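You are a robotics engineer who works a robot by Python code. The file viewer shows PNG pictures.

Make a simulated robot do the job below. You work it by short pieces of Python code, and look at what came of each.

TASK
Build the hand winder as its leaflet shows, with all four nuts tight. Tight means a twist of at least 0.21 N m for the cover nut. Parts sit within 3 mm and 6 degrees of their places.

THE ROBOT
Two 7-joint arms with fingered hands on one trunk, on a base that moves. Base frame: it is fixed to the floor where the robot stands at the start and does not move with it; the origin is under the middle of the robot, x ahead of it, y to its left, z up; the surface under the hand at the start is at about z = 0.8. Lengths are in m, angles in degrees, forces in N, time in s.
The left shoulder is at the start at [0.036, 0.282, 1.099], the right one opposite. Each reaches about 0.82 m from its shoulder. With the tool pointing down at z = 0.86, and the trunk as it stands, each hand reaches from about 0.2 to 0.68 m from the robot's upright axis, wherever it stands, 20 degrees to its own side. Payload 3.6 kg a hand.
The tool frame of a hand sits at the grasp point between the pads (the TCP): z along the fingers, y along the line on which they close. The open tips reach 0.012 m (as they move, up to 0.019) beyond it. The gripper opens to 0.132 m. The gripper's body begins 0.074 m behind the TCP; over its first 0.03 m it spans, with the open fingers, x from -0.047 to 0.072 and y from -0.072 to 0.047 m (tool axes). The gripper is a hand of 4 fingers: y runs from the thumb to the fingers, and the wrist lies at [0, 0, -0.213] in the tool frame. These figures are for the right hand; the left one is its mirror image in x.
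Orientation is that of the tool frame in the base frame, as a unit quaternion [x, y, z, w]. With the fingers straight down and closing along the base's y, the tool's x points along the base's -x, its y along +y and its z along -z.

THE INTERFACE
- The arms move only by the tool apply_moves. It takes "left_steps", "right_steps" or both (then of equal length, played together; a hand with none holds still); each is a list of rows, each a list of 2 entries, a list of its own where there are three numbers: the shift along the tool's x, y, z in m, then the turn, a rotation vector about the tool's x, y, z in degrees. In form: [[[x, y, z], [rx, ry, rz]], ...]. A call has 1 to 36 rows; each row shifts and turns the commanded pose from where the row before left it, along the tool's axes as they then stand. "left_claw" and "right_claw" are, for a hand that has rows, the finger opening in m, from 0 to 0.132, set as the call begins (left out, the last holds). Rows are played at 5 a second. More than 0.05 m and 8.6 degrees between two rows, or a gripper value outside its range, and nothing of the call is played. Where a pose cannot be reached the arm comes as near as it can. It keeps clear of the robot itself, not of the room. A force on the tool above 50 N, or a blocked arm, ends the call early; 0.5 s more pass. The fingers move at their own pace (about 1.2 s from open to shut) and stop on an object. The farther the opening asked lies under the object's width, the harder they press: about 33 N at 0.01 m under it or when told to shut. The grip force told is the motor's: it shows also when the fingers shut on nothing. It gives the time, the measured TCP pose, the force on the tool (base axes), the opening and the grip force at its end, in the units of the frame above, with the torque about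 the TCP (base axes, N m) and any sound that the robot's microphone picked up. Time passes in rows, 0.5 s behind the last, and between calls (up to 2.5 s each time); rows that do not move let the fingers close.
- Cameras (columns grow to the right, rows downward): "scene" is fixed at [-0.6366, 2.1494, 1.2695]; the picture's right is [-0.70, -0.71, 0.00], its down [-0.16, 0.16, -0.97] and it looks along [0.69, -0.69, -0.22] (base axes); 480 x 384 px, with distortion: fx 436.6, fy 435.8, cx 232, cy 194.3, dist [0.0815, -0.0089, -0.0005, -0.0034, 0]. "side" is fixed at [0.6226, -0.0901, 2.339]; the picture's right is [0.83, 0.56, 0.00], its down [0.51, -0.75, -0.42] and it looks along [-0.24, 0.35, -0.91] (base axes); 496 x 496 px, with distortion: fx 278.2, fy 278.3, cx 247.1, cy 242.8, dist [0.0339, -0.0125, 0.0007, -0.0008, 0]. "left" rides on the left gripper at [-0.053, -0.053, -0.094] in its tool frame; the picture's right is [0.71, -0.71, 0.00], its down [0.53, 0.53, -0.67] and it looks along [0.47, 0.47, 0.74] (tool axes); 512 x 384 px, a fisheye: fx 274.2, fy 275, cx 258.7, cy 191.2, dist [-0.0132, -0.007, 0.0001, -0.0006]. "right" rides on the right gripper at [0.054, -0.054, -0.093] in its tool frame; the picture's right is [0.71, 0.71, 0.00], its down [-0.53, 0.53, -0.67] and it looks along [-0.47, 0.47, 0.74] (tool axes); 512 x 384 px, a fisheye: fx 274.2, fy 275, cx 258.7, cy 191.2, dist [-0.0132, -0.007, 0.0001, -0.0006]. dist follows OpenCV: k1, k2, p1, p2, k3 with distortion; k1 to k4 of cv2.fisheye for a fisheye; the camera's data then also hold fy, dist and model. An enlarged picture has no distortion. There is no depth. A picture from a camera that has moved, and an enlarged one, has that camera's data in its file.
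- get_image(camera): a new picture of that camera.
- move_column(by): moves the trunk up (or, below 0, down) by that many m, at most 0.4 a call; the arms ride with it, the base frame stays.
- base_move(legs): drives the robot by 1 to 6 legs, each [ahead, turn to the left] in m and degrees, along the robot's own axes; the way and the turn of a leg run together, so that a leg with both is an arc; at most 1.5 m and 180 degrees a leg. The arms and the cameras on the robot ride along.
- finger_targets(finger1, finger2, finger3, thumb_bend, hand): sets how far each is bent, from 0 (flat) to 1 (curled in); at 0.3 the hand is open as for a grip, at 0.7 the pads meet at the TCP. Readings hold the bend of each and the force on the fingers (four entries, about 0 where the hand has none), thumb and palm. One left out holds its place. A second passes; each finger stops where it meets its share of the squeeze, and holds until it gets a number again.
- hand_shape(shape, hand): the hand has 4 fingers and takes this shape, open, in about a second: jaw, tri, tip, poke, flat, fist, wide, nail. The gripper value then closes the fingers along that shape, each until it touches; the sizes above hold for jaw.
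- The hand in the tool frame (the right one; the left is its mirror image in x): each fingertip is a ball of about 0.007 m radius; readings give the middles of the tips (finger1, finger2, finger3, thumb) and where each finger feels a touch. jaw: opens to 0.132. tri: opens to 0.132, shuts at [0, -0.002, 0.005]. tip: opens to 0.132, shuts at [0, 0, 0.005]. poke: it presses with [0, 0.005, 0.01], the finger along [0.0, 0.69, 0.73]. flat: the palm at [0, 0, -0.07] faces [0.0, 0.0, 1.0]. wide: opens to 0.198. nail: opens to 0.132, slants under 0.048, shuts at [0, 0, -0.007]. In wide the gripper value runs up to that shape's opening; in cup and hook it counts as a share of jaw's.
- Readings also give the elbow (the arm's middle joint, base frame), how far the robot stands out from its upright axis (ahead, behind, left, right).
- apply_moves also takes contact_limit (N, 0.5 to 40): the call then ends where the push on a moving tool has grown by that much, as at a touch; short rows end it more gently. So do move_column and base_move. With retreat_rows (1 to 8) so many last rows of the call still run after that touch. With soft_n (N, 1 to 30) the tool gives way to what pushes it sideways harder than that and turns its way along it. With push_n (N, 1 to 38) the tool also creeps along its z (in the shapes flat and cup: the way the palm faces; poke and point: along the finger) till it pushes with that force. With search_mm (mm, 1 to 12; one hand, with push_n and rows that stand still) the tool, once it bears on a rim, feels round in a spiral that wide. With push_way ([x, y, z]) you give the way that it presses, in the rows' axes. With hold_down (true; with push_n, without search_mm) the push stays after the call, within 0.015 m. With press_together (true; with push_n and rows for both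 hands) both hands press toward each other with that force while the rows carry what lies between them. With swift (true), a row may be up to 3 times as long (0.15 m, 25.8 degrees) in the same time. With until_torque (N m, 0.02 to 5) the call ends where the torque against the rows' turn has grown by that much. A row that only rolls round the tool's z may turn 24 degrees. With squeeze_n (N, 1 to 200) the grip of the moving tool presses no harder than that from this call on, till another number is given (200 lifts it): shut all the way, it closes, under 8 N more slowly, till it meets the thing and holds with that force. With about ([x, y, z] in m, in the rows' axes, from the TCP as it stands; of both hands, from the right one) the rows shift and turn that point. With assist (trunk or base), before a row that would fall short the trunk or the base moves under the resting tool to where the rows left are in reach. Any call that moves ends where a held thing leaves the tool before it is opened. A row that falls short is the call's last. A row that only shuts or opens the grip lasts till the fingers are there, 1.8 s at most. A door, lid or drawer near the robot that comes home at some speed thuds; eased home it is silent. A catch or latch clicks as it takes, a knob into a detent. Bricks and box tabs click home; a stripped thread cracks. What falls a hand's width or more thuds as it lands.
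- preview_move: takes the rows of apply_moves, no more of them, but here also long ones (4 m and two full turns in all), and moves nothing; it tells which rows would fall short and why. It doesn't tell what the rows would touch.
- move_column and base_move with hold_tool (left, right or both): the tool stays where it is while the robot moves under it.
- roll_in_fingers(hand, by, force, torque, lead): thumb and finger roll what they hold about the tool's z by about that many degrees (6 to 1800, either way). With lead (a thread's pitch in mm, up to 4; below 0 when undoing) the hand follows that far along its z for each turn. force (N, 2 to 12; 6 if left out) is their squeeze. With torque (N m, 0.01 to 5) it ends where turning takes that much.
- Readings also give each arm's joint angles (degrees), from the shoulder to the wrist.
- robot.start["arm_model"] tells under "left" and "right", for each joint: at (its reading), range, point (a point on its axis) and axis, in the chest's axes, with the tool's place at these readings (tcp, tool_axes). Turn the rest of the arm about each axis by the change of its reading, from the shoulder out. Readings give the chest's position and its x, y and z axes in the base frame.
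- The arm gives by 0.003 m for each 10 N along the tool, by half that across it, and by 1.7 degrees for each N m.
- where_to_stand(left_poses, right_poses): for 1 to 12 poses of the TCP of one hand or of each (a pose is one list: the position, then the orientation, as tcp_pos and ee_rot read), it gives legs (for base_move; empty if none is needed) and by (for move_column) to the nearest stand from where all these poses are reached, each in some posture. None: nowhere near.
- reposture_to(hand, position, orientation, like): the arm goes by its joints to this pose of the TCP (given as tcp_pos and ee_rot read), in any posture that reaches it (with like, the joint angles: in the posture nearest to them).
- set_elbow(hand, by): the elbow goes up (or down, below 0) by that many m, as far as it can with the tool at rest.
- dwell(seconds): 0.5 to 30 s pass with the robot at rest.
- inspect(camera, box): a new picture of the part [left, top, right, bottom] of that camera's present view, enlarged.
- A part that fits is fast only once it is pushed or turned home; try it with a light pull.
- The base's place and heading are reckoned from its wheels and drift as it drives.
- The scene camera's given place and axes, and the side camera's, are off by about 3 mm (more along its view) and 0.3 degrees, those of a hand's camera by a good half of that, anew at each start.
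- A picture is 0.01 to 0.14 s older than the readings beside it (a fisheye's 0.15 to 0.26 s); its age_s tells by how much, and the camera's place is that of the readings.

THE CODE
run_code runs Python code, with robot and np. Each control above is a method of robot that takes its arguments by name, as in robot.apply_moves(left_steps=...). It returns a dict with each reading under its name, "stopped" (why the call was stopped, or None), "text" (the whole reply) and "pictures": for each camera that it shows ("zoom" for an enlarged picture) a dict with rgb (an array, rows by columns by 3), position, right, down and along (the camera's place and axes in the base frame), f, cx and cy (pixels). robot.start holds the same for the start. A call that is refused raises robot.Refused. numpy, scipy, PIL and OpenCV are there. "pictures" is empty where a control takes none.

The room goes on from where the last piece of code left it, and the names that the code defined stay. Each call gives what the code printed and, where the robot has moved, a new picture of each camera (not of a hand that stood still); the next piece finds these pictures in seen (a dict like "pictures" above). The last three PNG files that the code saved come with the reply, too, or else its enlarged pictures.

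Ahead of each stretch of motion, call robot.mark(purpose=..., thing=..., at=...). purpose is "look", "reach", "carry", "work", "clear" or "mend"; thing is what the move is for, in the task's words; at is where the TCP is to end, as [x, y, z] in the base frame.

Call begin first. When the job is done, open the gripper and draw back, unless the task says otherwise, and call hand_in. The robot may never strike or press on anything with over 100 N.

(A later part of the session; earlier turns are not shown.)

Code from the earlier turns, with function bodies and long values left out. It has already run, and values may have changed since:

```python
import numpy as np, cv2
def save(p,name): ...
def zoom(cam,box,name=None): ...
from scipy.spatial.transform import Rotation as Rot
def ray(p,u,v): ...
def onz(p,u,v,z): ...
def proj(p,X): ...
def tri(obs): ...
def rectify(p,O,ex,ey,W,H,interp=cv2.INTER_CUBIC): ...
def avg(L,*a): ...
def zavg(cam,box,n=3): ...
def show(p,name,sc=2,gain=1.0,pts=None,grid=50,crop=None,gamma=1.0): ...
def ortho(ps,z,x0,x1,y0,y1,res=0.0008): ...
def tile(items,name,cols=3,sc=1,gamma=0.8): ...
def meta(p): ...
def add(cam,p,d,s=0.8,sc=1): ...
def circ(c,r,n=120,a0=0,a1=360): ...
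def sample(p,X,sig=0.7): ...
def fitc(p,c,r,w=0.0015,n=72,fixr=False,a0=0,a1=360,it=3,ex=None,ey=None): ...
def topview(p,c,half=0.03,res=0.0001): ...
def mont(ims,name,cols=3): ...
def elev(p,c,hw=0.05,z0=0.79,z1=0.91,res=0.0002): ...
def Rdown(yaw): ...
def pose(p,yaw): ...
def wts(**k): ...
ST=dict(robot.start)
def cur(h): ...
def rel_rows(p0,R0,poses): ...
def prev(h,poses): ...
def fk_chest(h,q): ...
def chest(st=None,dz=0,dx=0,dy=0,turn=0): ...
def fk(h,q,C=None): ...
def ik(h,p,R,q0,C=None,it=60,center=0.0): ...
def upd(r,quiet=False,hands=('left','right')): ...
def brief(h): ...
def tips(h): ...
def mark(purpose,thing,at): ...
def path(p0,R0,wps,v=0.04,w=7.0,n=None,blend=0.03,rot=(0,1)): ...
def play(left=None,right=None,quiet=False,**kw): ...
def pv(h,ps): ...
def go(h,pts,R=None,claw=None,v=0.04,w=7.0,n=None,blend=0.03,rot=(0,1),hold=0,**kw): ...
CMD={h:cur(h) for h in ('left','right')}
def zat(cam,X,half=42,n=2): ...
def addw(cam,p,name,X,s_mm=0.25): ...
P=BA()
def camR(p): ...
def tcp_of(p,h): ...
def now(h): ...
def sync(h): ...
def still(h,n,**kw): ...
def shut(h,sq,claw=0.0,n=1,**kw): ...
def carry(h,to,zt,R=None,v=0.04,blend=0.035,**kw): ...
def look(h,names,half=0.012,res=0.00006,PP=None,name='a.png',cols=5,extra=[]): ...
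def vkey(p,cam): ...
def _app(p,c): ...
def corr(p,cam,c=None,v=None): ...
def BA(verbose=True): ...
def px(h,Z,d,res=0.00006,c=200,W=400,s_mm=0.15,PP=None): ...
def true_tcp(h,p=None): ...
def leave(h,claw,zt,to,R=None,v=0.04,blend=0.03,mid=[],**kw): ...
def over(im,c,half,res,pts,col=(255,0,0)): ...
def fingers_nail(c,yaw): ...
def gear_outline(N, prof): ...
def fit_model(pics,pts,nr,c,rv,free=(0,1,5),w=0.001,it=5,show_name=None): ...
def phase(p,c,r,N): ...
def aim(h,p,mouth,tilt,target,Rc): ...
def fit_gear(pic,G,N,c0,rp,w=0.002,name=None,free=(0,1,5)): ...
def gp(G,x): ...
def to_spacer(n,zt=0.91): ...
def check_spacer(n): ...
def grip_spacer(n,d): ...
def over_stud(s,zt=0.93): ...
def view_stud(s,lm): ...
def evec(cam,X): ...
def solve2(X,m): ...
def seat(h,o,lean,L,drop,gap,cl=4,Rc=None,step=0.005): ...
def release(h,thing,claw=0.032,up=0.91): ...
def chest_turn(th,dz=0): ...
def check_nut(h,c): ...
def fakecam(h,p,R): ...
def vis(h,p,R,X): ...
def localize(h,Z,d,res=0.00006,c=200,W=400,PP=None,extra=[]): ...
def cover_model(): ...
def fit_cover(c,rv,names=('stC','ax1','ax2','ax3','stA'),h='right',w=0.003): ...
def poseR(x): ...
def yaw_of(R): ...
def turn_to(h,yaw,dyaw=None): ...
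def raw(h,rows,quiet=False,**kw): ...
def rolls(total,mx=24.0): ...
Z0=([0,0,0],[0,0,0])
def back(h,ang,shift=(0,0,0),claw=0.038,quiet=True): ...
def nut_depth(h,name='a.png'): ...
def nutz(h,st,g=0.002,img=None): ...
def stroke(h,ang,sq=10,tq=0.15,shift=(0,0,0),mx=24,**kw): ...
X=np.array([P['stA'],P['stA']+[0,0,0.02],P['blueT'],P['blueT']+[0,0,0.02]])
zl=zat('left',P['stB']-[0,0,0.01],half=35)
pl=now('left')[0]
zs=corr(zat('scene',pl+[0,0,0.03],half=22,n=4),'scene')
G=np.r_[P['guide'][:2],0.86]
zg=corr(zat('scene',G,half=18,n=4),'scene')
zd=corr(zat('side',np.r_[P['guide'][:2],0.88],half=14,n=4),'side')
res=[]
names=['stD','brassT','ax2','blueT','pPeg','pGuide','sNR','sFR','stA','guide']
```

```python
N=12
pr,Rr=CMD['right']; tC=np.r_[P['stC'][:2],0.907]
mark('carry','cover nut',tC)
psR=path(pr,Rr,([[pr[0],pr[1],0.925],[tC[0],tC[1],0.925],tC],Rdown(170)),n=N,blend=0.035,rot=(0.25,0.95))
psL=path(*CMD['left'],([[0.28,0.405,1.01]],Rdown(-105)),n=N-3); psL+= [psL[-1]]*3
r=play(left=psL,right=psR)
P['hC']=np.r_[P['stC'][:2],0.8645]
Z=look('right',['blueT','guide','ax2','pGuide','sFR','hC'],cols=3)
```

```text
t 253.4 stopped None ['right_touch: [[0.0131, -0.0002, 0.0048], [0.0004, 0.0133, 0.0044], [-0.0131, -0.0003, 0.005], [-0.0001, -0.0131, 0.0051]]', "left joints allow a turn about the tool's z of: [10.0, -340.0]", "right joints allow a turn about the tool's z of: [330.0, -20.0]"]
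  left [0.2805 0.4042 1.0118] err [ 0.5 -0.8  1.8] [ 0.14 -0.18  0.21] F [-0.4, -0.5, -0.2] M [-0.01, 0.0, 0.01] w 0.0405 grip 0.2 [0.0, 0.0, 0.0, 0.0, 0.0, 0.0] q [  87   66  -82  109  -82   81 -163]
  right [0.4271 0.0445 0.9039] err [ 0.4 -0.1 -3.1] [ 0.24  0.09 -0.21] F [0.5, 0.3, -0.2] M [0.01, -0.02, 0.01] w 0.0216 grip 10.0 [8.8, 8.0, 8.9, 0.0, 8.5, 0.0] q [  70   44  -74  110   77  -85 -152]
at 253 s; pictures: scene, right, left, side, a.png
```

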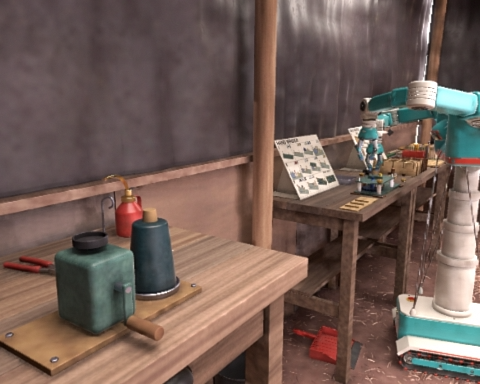

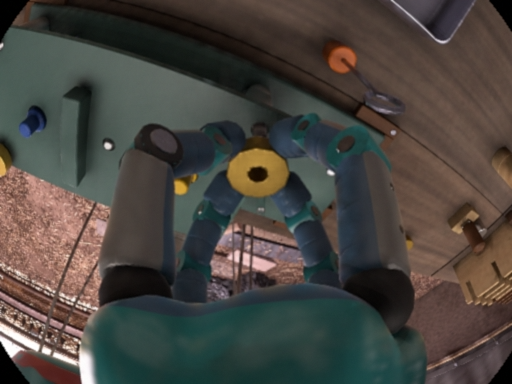

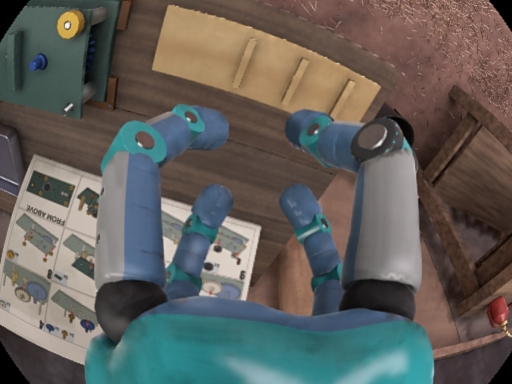

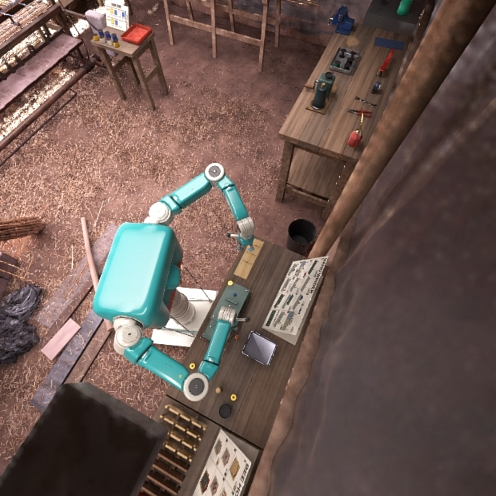

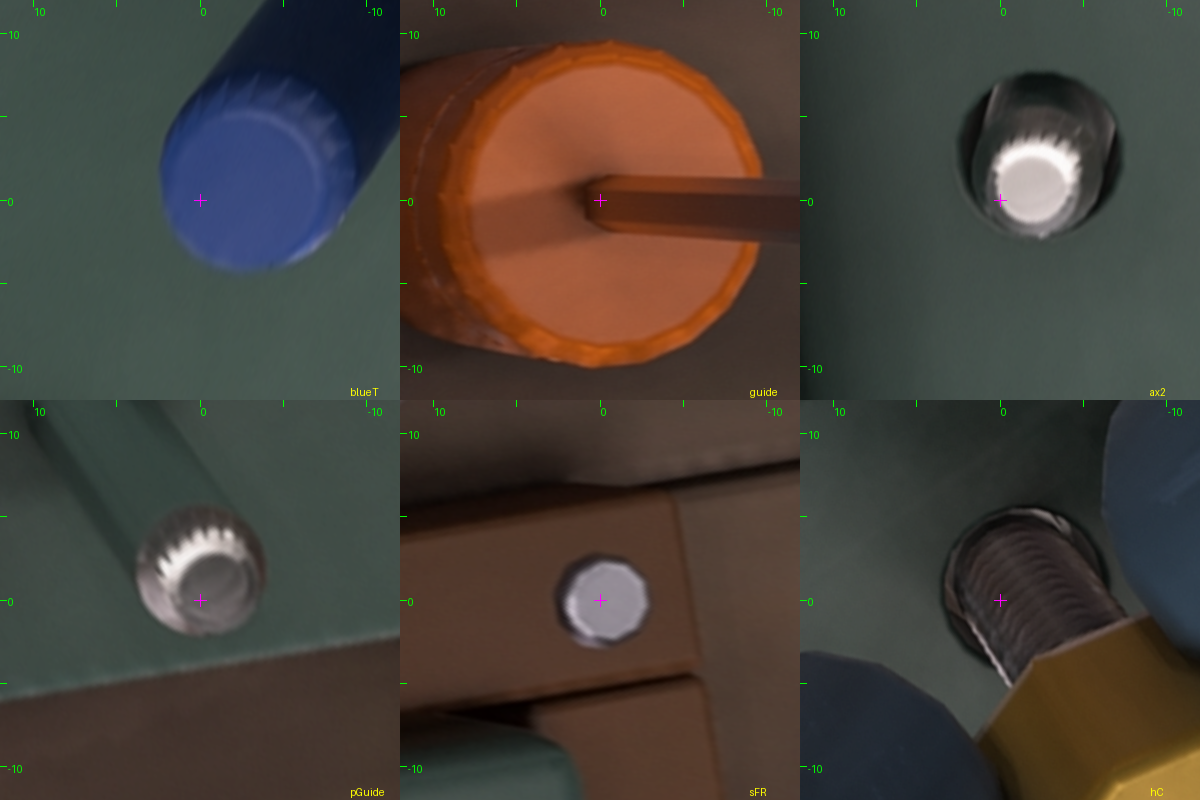

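```python
def nut_off(h,st,p):
    z=zat(h,p,half=50); zc=corr(z,h); R=true_tcp(h)[1]
    c2,r2,e2=fitc(zc,p,0.0135,w=0.0015,it=4); cc,rr,e=fitc(zc,c2,0.0043,w=0.001)
    T=np.array(ST[h+'_fingertips']); tc=R.apply([(T[0,0]+T[2,0])/2,(T[1,1]+T[3,1])/2,0])
    print('nut-tcp',((c2-p)*1000).round(2),'r',round(r2*1e3,2),round(rr*1e3,2),'tips centre',(tc*1e3).round(2),'nut-stud',((c2-P[st])*1000).round(2),'tilt',(R*Rdown(yaw_of(R)).inv()).as_rotvec(degrees=True).round(2))
    show(zc,'a.png',1.5,gamma=0.6,grid=0,pts=[circ(P[st]-[0,0,0.0143],0.004),circ(P[st]-[0,0,0.007],0.004),circ(c2-[0,0,0.009],0.0137),circ(c2,0.0137)])
    return c2-P[st]
p,R=localize('right',Z,{'blueT':(245,190),'guide':(603,204),'ax2':(1034,189),'pGuide':(213,585),'sFR':(604,600),'hC':(1025,590)})
o=nut_off('right','stC',p)
```

```text
res mm [-0.02 -0.06  0.38  0.38 -0.02  0.    0.17  0.02 -0.07 -0.25 -0.48 -0.08] tcp [0.4265 0.0462 0.906 ] err [-0.2  1.6 -1. ] [ 0.22  0.01 -0.35]
nut-tcp [ 0.33 -1.14  0.  ] r 13.39 4.35 tips centre [ 0.33 -0.42 -0.  ] nut-stud [ 0.15  0.45 27.22] tilt [0.22 0.01 0.  ]
at 253 s; pictures: a.png
```

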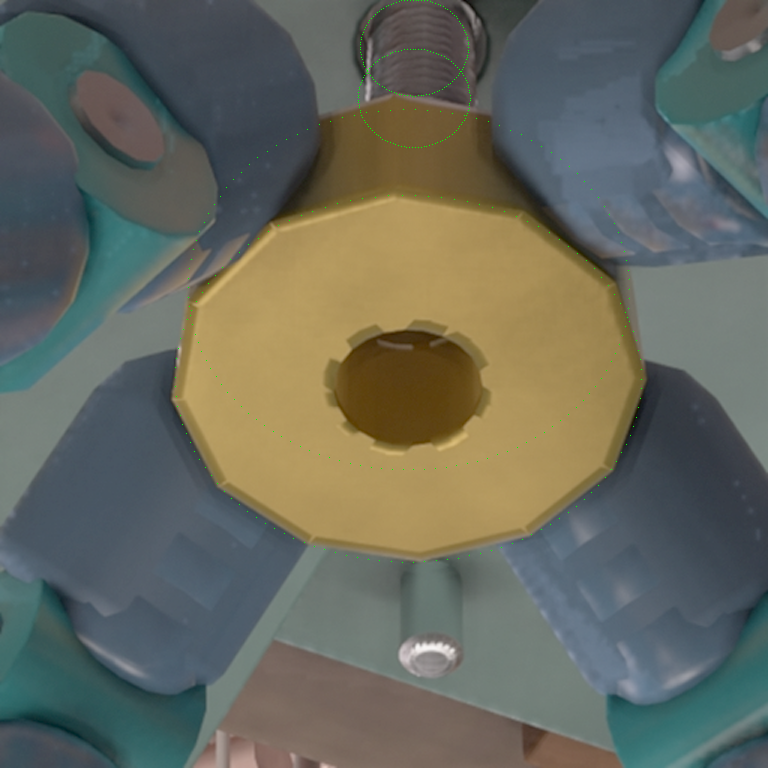

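```python
def lower_nut(h,o,gap,tilt=(0,0),cl=5):
    """o: nut minus stud (xy); gap: nut top over the stud tip"""
    pc,Rc=CMD[h]; Rt=Rot.from_rotvec(np.radians([-tilt[0],-tilt[1],0]))*Rc
    t=pc-[o[0],o[1],0]; g=[x for x in (0.022,0.0175,0.0145,0.012,0.0095,0.0065,0.004,0.002) if x<gap-0.002]
    ps=[(t-[0,0,gap-x],Rt) for x in g]
    r=play(**{h:ps},contact_limit=cl); tips(h); return r
mark('carry','cover nut',np.r_[P['stC'][:2],0.882])
r=lower_nut('right',(0.00015,0.00095),0.0277,(0.2,0))
print(now('right')[0])
z=nut_depth('right')
```

```text
t 255.3 stopped None ['right_touch: [[0.014, -0.001, 0.0048], [-0.0006, 0.0126, 0.0042], [-0.0127, 0.0001, 0.005], [0.0, -0.0124, 0.0055]]', "right joints allow a turn about the tool's z of: [340.0, -20.0]"]
  right [0.4276 0.0428 0.8817] err [ 1.1 -0.8  0.4] [ 0.3  -0.12 -0.21] F [0.8, -0.3, 4.3] M [-0.01, 0.05, -0.01] w 0.0227 grip 10.0 [9.7, 9.0, 9.9, 0.0, 9.3, 0.0] q [  68   42  -75  108   75  -84 -152]
  tips [[17.6, -0.7, 5.4], [0.7, 16.0, 6.3], [-16.8, -0.6, 5.1], [0.0, -17.2, 5.4]]
[0.4259 0.0441 0.8814]
at 255 s; pictures: scene, right, side, a.png
```

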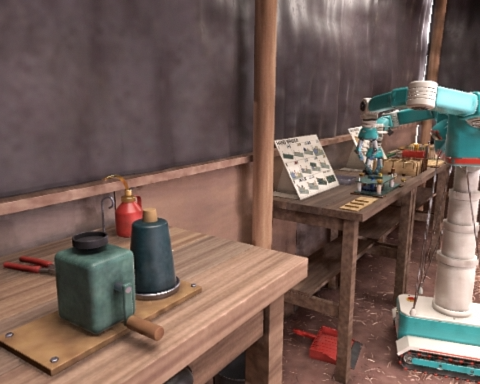

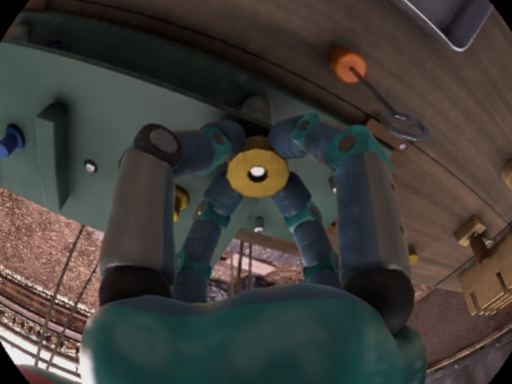

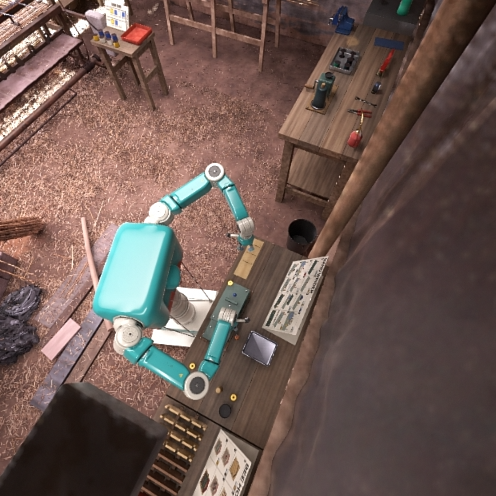

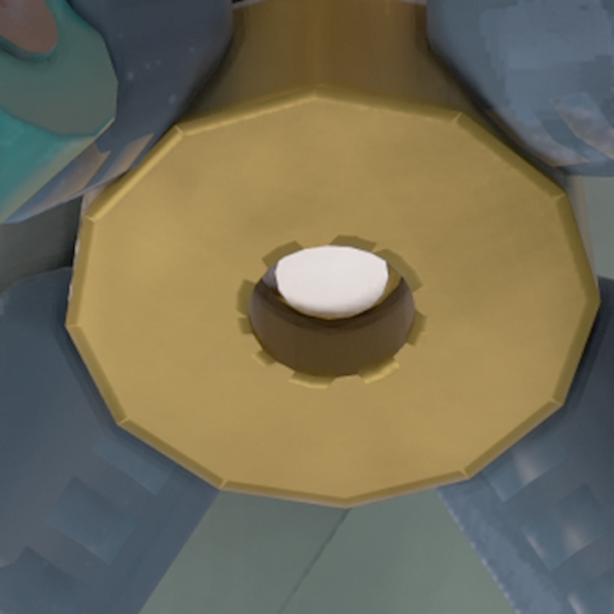

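```python
g,o=nutz('right','stC',0.003)
mark('work','cover nut',np.r_[P['stC'][:2],0.879])
r=raw('right',rolls(310),push_n=3,until_torque=0.2); tips('right')
g,o=nutz('right','stC',0.002)
```

```text
nut top - stud tip 3.68 mm stud-tcp [ 0.75 -0.69 -2.57] r 13.33 fit 0.021
t 258.9 stopped None ['right_touch: [[0.0121, 0.0001, 0.0055], [-0.0004, 0.0126, 0.0044], [-0.0133, -0.0004, 0.0033], [0.0, -0.0126, 0.0045]]', "right joints allow a turn about the tool's z of: [30.0, -330.0]"]
  right [0.4271 0.0442 0.8802] err [0. 0. 0.] [ 0.01  0.18 -0.59] F [0.0, 1.7, 2.0] M [0.04, -0.03, 0.03] w 0.0229 grip 9.6 [9.9, 8.7, 9.1, 0.0, 9.2, 0.0] q [  40   23  -38  107   47 -116  140]
  tips [[17.6, -0.7, 5.4], [0.7, 16.0, 6.3], [-16.8, -0.6, 5.1], [0.0, -17.2, 5.4]]
nut top - stud tip 2.40 mm stud-tcp [ 0.96 -0.21 -1.72] r 13.22 fit 0.016
at 259 s; pictures: scene, right, side, a.png
```

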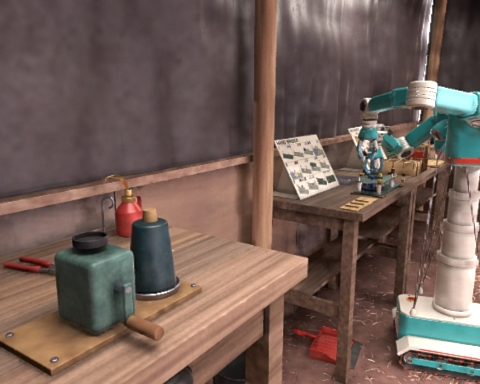

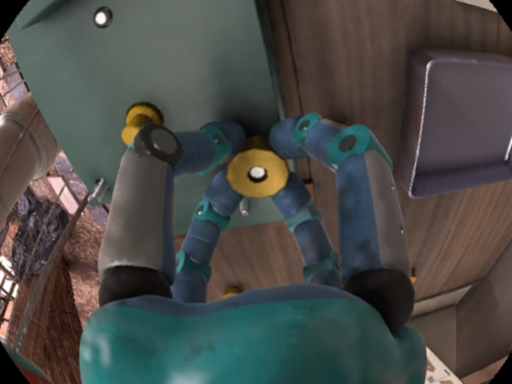

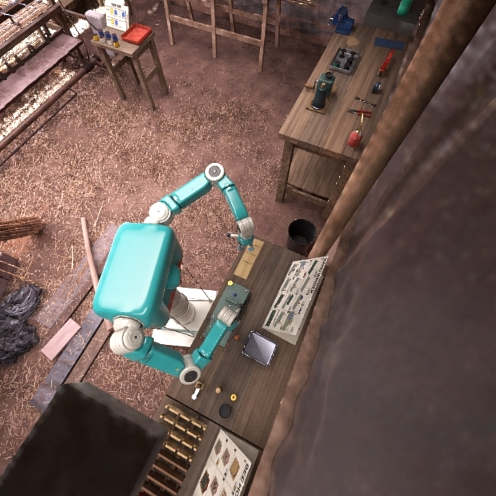

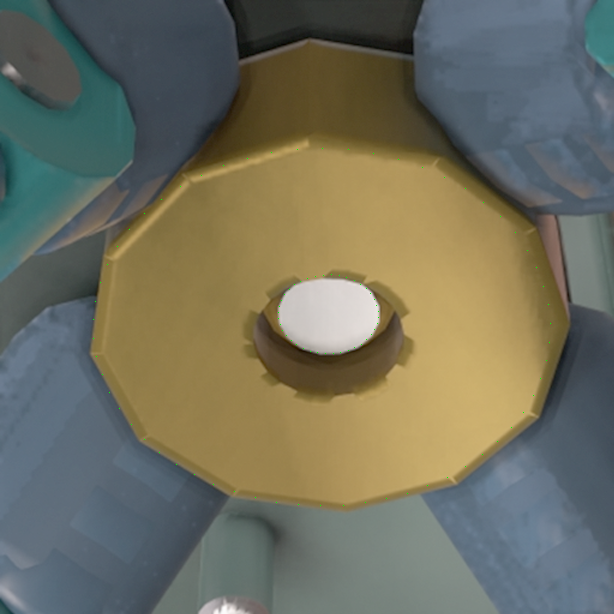

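```python
print(ST['right_elbow'])
back('right',300)
r=stroke('right',285,shift=(0,0,0.0015)); print(ST['right_elbow'])
g,o=nutz('right','stC',0.0014,'b.png')
if not r['stopped'] and g>0.0009:
    back('right',285)
    r=stroke('right',285,shift=(0,0,-0.001))
    g,o=nutz('right','stC',0.0004)
```

```text
[0.3998, -0.224, 0.983]
t 266.9 stopped None ['right_touch: [[0.0133, 0.0012, 0.0052], [-0.0012, 0.0142, 0.0047], [-0.0135, -0.0012, 0.005], [0.0007, -0.0137, 0.0045]]', "right joints allow a turn about the tool's z of: [40.0, -310.0]"]
  right [0.4275 0.0438 0.8807] err [ 0.4 -0.4 -1. ] [ 0.3   0.05 -0.23] F [-2.8, 2.5, -0.2] M [0.02, -0.02, 0.03] w 0.0227 grip 9.9 [7.4, 6.5, 6.6, 0.0, 8.6, 0.1] q [  51   35  -54  108   62 -102  135]
  tips [[16.6, 0.5, 4.5], [-0.2, 17.9, 3.8], [-17.9, -0.2, 4.5], [0.2, -17.2, 5.1]]
[0.4509, -0.2445, 1.053]
nut top - stud tip 1.33 mm stud-tcp [ 0.92  0.29 -0.91] r 13.48 fit 0.021
t 275.0 stopped None ['right_touch: [[0.0131, -0.0004, 0.0052], [-0.0007, 0.0133, 0.0057], [-0.013, 0.0004, 0.0043], [0.0005, -0.0133, 0.0048]]', "right joints allow a turn about the tool's z of: [40.0, -310.0]"]
  right [0.4264 0.0433 0.8806] err [-0.7 -0.9 -0.1] [ 0.25 -0.1   0.03] F [-1.2, 1.7, 0.4] M [-0.01, 0.01, 0.03] w 0.0193 grip 9.7 [8.8, 8.0, 7.9, 0.0, 9.3, 0.0] q [  52   35  -55  108   63 -101  135]
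  tips [[16.8, -0.3, 5.5], [-0.1, 16.6, 5.0], [-15.8, -0.1, 5.1], [0.6, -16.4, 5.0]]
nut top - stud tip 0.13 mm stud-tcp [ 0.63 -0.83 -1.43] r 13.9 fit 0.02
at 275 s; pictures: scene, right, side, b.png, a.png
```

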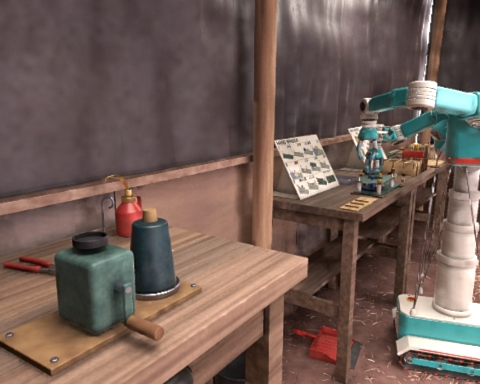

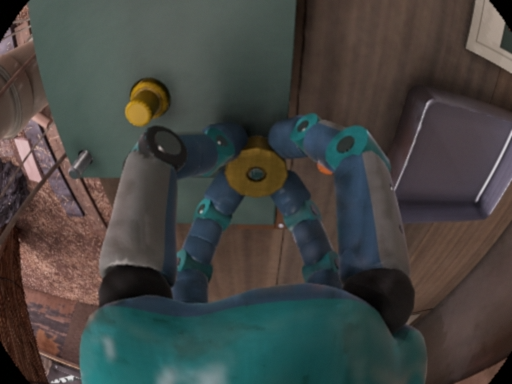

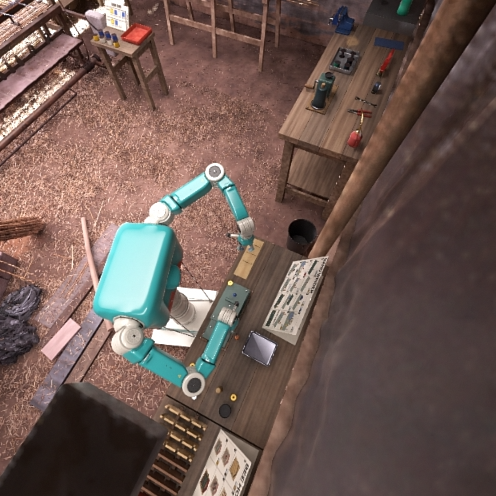

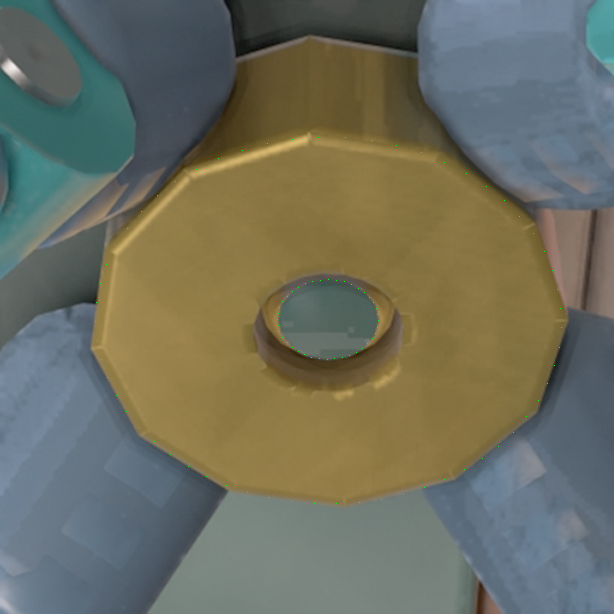

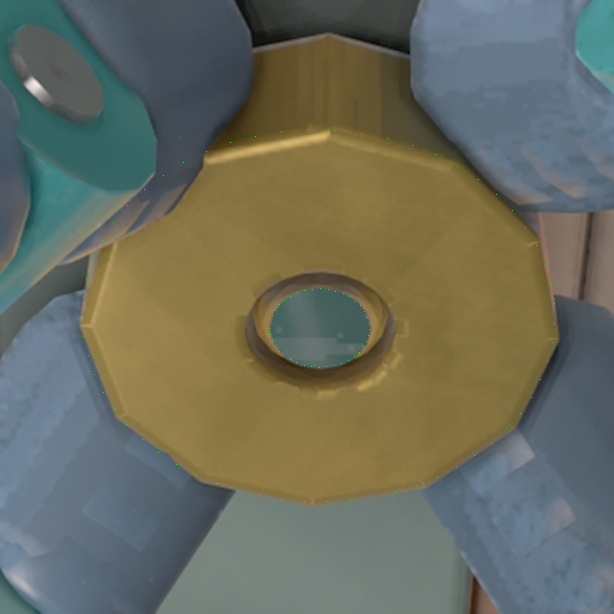

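```python
def last_stroke(h,fast,slow,shift=(0,0,-0.0007),tq=0.14,step=9):
    sh=CMD[h][1].inv().apply(shift)
    rows=[(sh,[0,0,0]),Z0]
    if fast>0:
        n=int(np.ceil((fast-12)/24)); rows+=[([0,0,0],[0,0,12])]+[([0,0,0],[0,0,(fast-12)/n])]*n
    rows+=[([0,0,0],[0,0,step])]*int(slow/step)
    y0=yaw_of(CMD[h][1])
    r=raw(h,rows,squeeze_n=10,until_torque=tq,**{h+'_claw':0.0}); tips(h); print('turned',(y0-yaw_of(cur(h)[1]))%360); return r
back('right',285)
r=last_stroke('right',130,150)
g,o=nutz('right','stC',-0.0005)
```

```text
t 285.1 stopped stopped in row 20 (right hand): the torque grew by the amount asked; the commanded pose is now the measured one ['right_touch: [[0.0135, -0.0002, 0.0046], [-0.0003, 0.0134, 0.0039], [-0.0138, -0.0003, 0.0038], [0.0001, -0.0135, 0.0046]]', "right joints allow a turn about the tool's z of: [100.0, -260.0]", 'stopped in row 20 (right hand): the torque grew by the amount asked; the commanded pose is now the measured one']
  right [0.4273 0.0436 0.8789] err [0. 0. 0.] [ 0.29  0.32 -0.  ] F [-0.1, 0.5, 0.0] M [0.01, 0.0, 0.04] w 0.0232 grip 9.5 [9.1, 8.9, 8.2, 0.1, 8.5, 0.1] q [ 57  38 -62 108  68 -95  86]
  tips [[16.6, 0.2, 4.5], [0.1, 16.8, 4.2], [-18.1, 0.1, 4.0], [-0.4, -16.4, 4.5]]
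turned 232.7538039176451
nut top - stud tip -0.33 mm stud-tcp [ 0.97  0.55 -0.88] r 13.6 fit 0.021
at 285 s; pictures: scene, right, side, a.png
```

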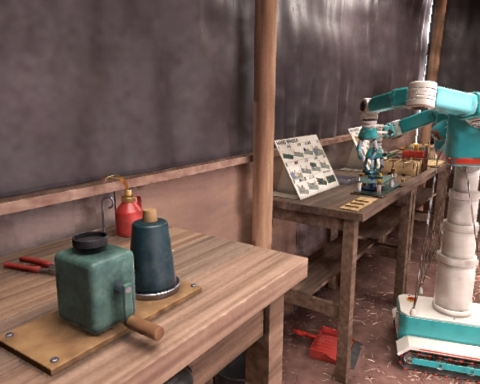

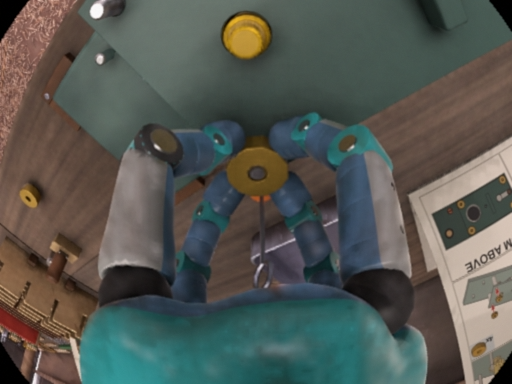

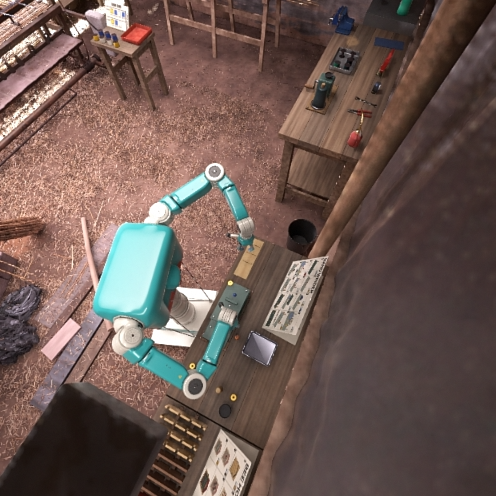

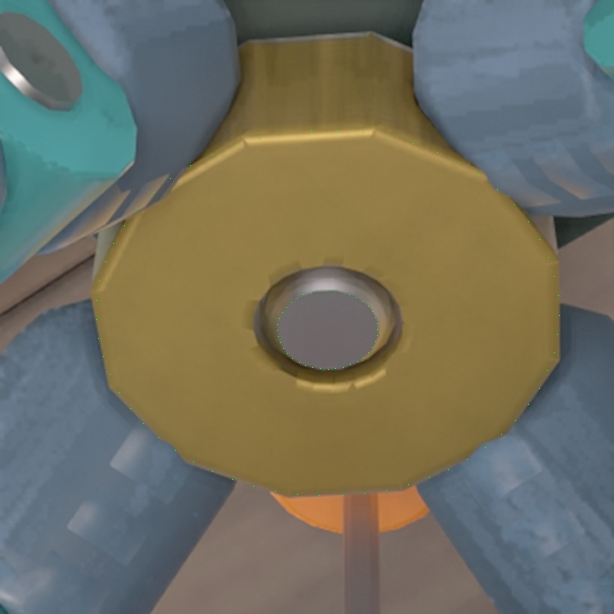

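```python
def tighten(h,deg,tq=0.36):
    y0=yaw_of(cur(h)[1]); n=int(np.ceil(deg/2.5))
    r=raw(h,[Z0]+[([0,0,0],[0,0,deg/n])]*n+[Z0]*2,squeeze_n=22,until_torque=tq,**{h+'_claw':0.0})
    print('turned',round((y0-yaw_of(cur(h)[1])+180)%360-180,1),'torque',r[h+'_moment']); return r
r=tighten('right',11,0.33)
g,o=nutz('right','stC',-0.0005)
```

```text
t 287.3 stopped None ['left_mean force: [-0.34, 0.04, -0.12]', 'right_mean force: [-0.29, 1.2, 0.13]', 'right_touch: [[0.0124, 0.0005, 0.0038], [-0.0006, 0.0132, 0.0042], [-0.0129, -0.0005, 0.0035], [-0.0007, -0.0117, 0.0039]]', "right joints allow a turn about the tool's z of: [80.0, -270.0]"]
  right [0.4264 0.0451 0.8797] err [-0.9  1.5  0.8] [0.13 0.46 0.4 ] F [-0.3, 2.2, 1.6] M [0.03, -0.01, 0.18] w 0.0223 grip 22.4 [19.6, 19.6, 19.4, 0.0, 21.0, 0.0] q [ 56  38 -60 108  67 -96  96]
turned 10.6 torque [0.03, -0.01, 0.18]
nut top - stud tip -0.41 mm stud-tcp [ 1.05  0.64 -0.22] r 13.59 fit 0.016
at 287 s; pictures: scene, right, side, a.png
```

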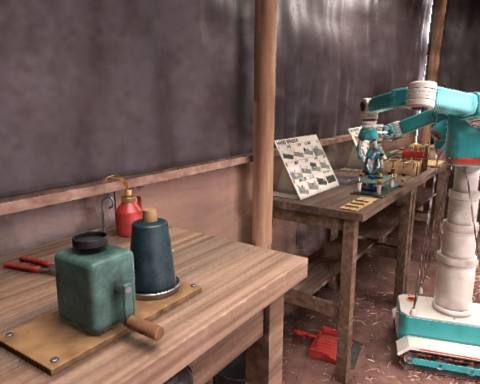

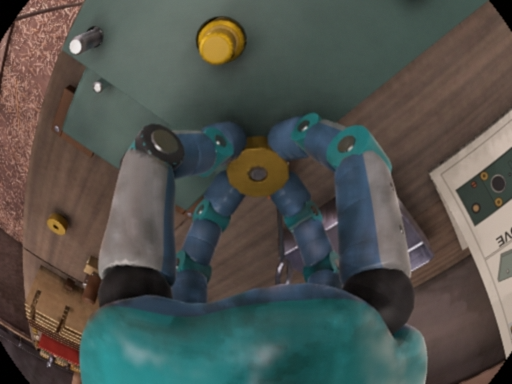

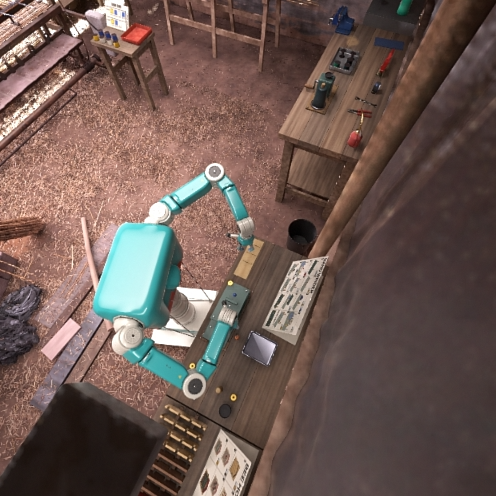

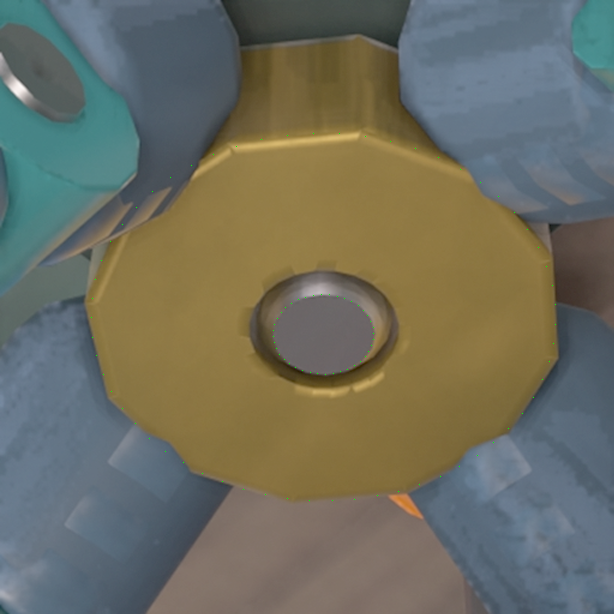

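```python
def more(h,deg,tq=0.2):
    y0=yaw_of(cur(h)[1]); n=int(np.ceil(deg/2.5))
    r=raw(h,[([0,0,0],[0,0,deg/n])]*n+[Z0]*2,until_torque=tq)
    print('turned',round((y0-yaw_of(cur(h)[1])+180)%360-180,1),'torque',r[h+'_moment']); return r
r=more('right',9)
```

```text
t 289.0 stopped None ['left_mean force: [0.21, 0.24, -0.12]', 'right_mean force: [1.28, 1.15, 2.61]', 'right_touch: [[0.0133, 0.0002, 0.0039], [0.001, 0.0133, 0.0039], [-0.0131, 0.0009, 0.0044], [0.0002, -0.012, 0.0035]]', "right joints allow a turn about the tool's z of: [80.0, -280.0]"]
  right [0.4263 0.0452 0.8796] err [-1.   1.6  0.7] [-0.01  0.3   0.16] F [0.7, 2.0, 2.7] M [0.03, 0.02, 0.19] w 0.0224 grip 21.9 [20.2, 20.5, 19.3, 0.0, 20.7, 0.0] q [ 55  37 -59 108  66 -97 105]
turned 9.2 torque [0.03, 0.02, 0.19]
at 289 s; pictures: scene, right, side
```

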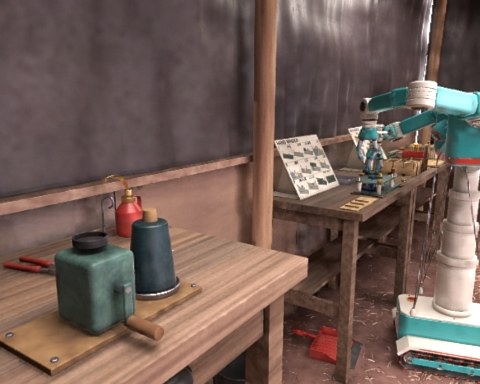

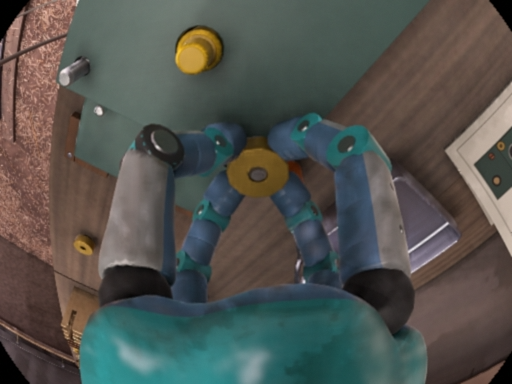

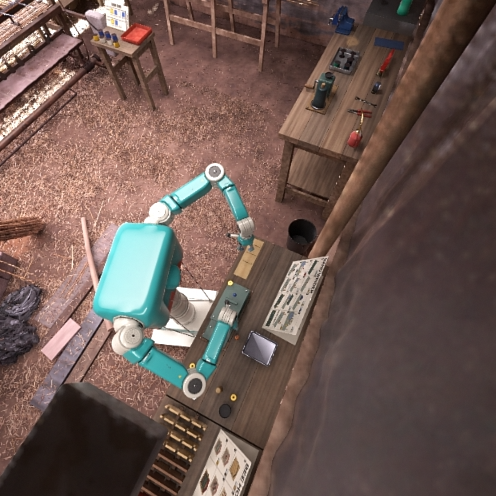

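```python
g,o=nutz('right','stC',-0.0005)
print(r['text'])
```

```text
nut top - stud tip -0.40 mm stud-tcp [0.9  0.76 0.64] r 13.48 fit 0.014
clock: 289.0
left_tcp_pos: [0.2806, 0.4041, 1.0113]
left_ee_rot: [0.792, 0.61, 0.002, 0.0]
left_ft_force: [-0.9, -0.6, -0.3]
left_mean force: [0.21, 0.24, -0.12]
left_moment: [-0.02, 0.0, -0.03]
left_width: 0.0405
left_finger_force: 0.2
left_shape: jaw
left_bend: [0.58, 0.58, 0.59, 0.58]
left_finger forces: [0.0, 0.1, 0.1, 0.0, 0.0, 0.1]
left_fingertips: [[-0.0262, -0.0002, 0.0054], [0.0003, 0.0273, 0.0051], [0.0265, 0.0005, 0.0048], [0.0004, -0.0259, 0.0047]]
left_joint angles: [87.3, 65.4, -81.9, 108.7, -82.3, 80.9, -162.9]
left_elbow: [0.0216, 0.5304, 1.2658]
right_tcp_pos: [0.4263, 0.0452, 0.8796]
right_ee_rot: [0.723, 0.691, -0.002, 0.0]
right_ft_force: [0.7, 2.0, 2.7]
right_mean force: [1.28, 1.15, 2.61]
right_moment: [0.03, 0.02, 0.19]
right_width: 0.0224
right_finger_force: 21.9
right_shape: jaw
right_bend: [0.65, 0.64, 0.65, 0.64]
right_finger forces: [20.2, 20.5, 19.3, 0.0, 20.7, 0.0]
right_fingertips: [[0.0174, -0.0001, 0.0036], [0.0001, 0.0168, 0.0042], [-0.0166, 0.0004, 0.0042], [0.0, -0.0167, 0.0043]]
right_touch: [[0.0133, 0.0002, 0.0039], [0.001, 0.0133, 0.0039], [-0.0131, 0.0009, 0.0044], [0.0002, -0.012, 0.0035]]
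right_joint angles: [55.0, 37.0, -59.2, 107.5, 65.8, -97.1, 104.8]
right_elbow: [0.4624, -0.2425, 1.0704]
right joints allow a turn about the tool's z of: [80.0, -280.0]
trunk travel left (down, up): [-0.473, 0.203]
robot x, y, heading: [0.0121, -0.0224, 28.7]
stands out: [0.491, 0.259, 0.554, 0.471]
chest position: [0.0132, -0.0242, 1.1943]
chest axes: [[0.8794, 0.4758, -0.0165], [-0.4759, 0.8795, -0.0001], [0.0145, 0.0079, 0.9999]]
at 289 s; pictures: a.png
```

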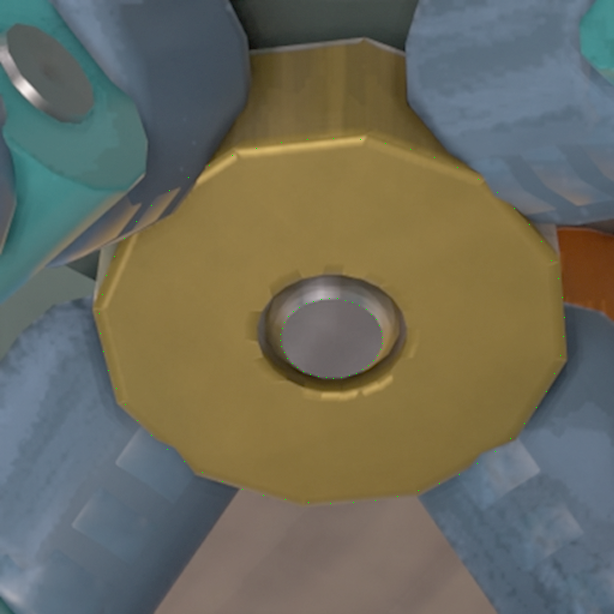

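```python
r=more('right',20,0.17)
```

```text
t 291.5 stopped None ['left_mean force: [0.0, -0.08, 0.09]', 'right_mean force: [0.78, 1.17, 2.51]', 'right_touch: [[0.0118, 0.0003, 0.004], [0.0, 0.014, 0.0031], [-0.0125, -0.0006, 0.0039], [0.0004, -0.0118, 0.0041]]', "right joints allow a turn about the tool's z of: [60.0, -300.0]"]
  right [0.4263 0.0453 0.8796] err [-1.   1.7  0.7] [0.25 0.2  0.58] F [0.2, 1.2, 1.7] M [-0.01, -0.02, 0.26] w 0.0223 grip 22.1 [20.5, 20.7, 19.3, 0.0, 20.8, 0.1] q [  53   36  -56  108   64 -100  123]
turned 19.6 torque [-0.01, -0.02, 0.26]
at 291 s; pictures: scene, right, side
```

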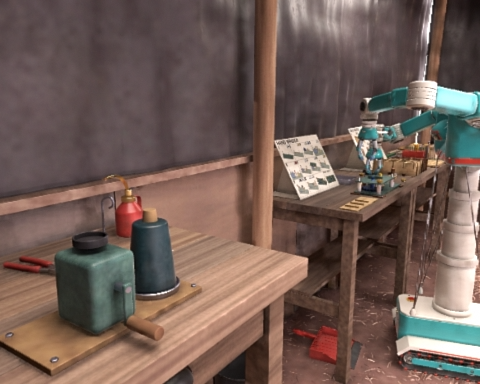

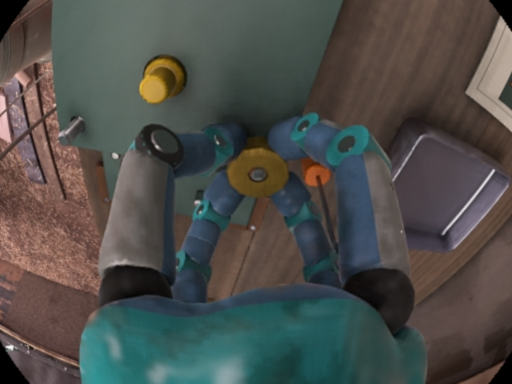

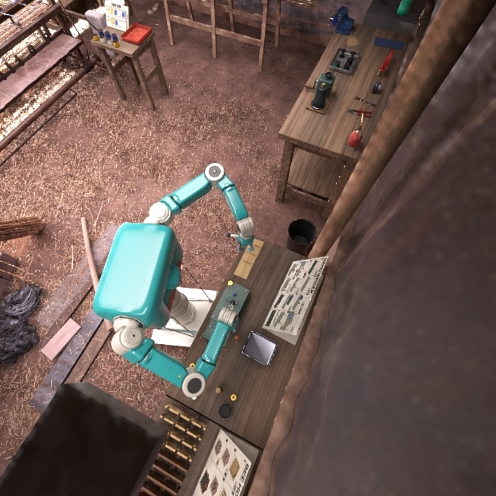

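```python
r=more('right',14,0.13)
print([ (k,v) for k,v in r.items() if 'sound' in k or 'mic' in k])
```

```text
t 293.6 stopped None ['left_mean force: [-0.21, 0.02, -0.23]', 'right_mean force: [1.04, 1.45, 2.58]', 'right_touch: [[0.0124, -0.0006, 0.0046], [0.0004, 0.0137, 0.0034], [-0.0132, 0.0006, 0.0044], [0.0004, -0.0113, 0.0044]]', "right joints allow a turn about the tool's z of: [40.0, -320.0]"]
  right [0.4264 0.0455 0.8795] err [-0.9  1.9  0.6] [0.25 0.44 0.76] F [1.7, 1.0, 2.5] M [0.02, -0.03, 0.34] w 0.0224 grip 21.7 [21.4, 21.0, 19.5, 0.0, 21.0, 0.0] q [  51   34  -54  107   62 -101  136]
turned 13.8 torque [0.02, -0.03, 0.34]
[]
at 294 s; pictures: scene, right, side
```

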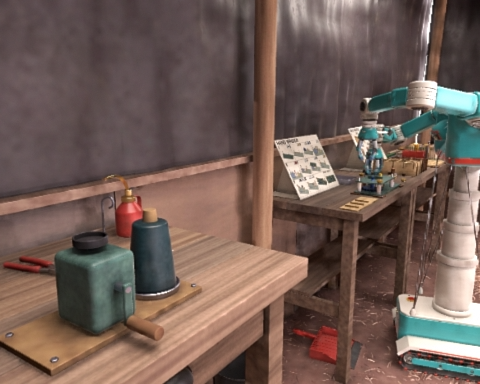

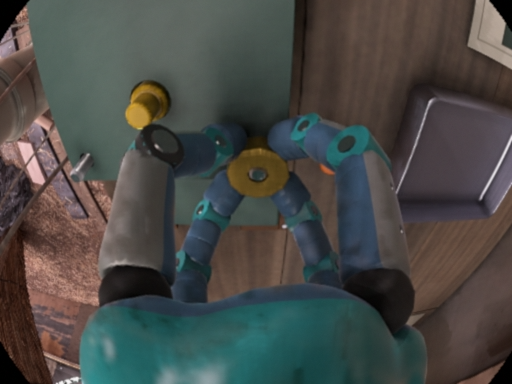

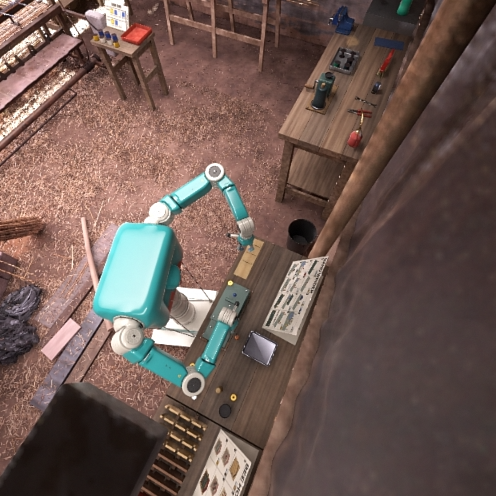

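```python
pc,Rc=CMD['right']; CMD['right']=(pc,Rdown(yaw_of(Rc))) if False else CMD['right']
t3=np.r_[P['nut3'][:2],0.872]
ps=[CMD['right']]+path(pc,Rc,([[pc[0],pc[1],0.938],[t3[0],t3[1],0.938],t3],Rdown(48)),n=26,blend=0.025,rot=(0.02,0.93))
rows=rel_rows(pc,Rc,ps); print(max(np.linalg.norm(r[1]) for r in rows), np.sum([r[1][2] for r in rows]))
pv('right',ps)
```

```text
9.848072910938628 -174.75378708042703
every row is in reach
at 294 s; pictures: scene, side
```

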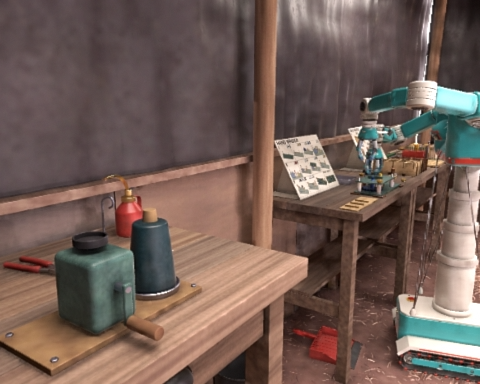

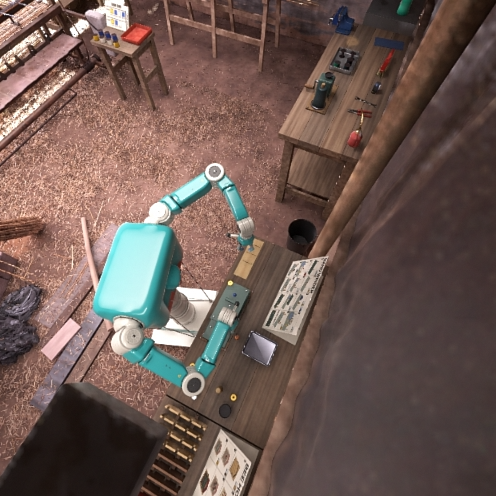

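```python
def spin(ps,R0,R1,i0=0,i1=None):
    """replace the orientations: an even turn from row i0 to row i1"""
    n=len(ps); i1=n if i1 is None else i1; w=np.zeros(n); w[i0:i1]=1; w[i0]=w[i1-1]=0.5; s=np.cumsum(w)/w.sum()
    rv=(R0.inv()*R1).as_rotvec(); return [(p,R0*Rot.from_rotvec(rv*x)) for (p,_),x in zip(ps,s)]
ps=[CMD['right']]+path(pc,Rc,([[pc[0],pc[1],0.938],[t3[0],t3[1],0.938],t3],Rc),n=23,blend=0.025)
ps=spin(ps,Rc,Rdown(48),1,23)
print(max(np.linalg.norm(r[1]) for r in rel_rows(pc,Rc,ps)))
mark('reach','cover nut',np.r_[P['nut3'][:2],0.8155])
r=play(right=ps,right_claw=0.04)
def find_nut(h,name,half=32):
    pr,Rr=now(h); z=corr(zat(h,P[name],half=half),h); c=np.r_[P[name][:2],0.8128]
    cn,rn,en=fitc(z,c,0.0135,w=0.003,it=5); print(name,cn,rn,en,'tcp',pr,'cmd',CMD[h][0],'yaw',yaw_of(Rr))
    mont([topview(z,cn,0.02,0.00007)],'a.png',1); return cn,pr
cn,pr=find_nut('right','nut3')
```

```text
8.321621609743154
t 299.6 stopped None ["right joints allow a turn about the tool's z of: [260.0, -80.0]"]
  right [ 0.627  -0.2145  0.8698] err [-0.2 -0.9 -2.2] [ 0.12  0.3  -0.2 ] F [0.4, -0.7, 0.2] M [0.01, 0.0, 0.02] w 0.0405 grip 0.1 [0.0, 0.1, 0.0, 0.0, 0.0, 0.0] q [ 44  73 -54  90  82 -78 -85]
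nut3 [ 0.6282 -0.214   0.8128] 0.013136021226163181 0.0001173026274739828 tcp [ 0.6259 -0.2132  0.8681] cmd [ 0.6272 -0.2136  0.872 ] yaw 47.809401928359634
at 300 s; pictures: scene, right, side, a.png
```

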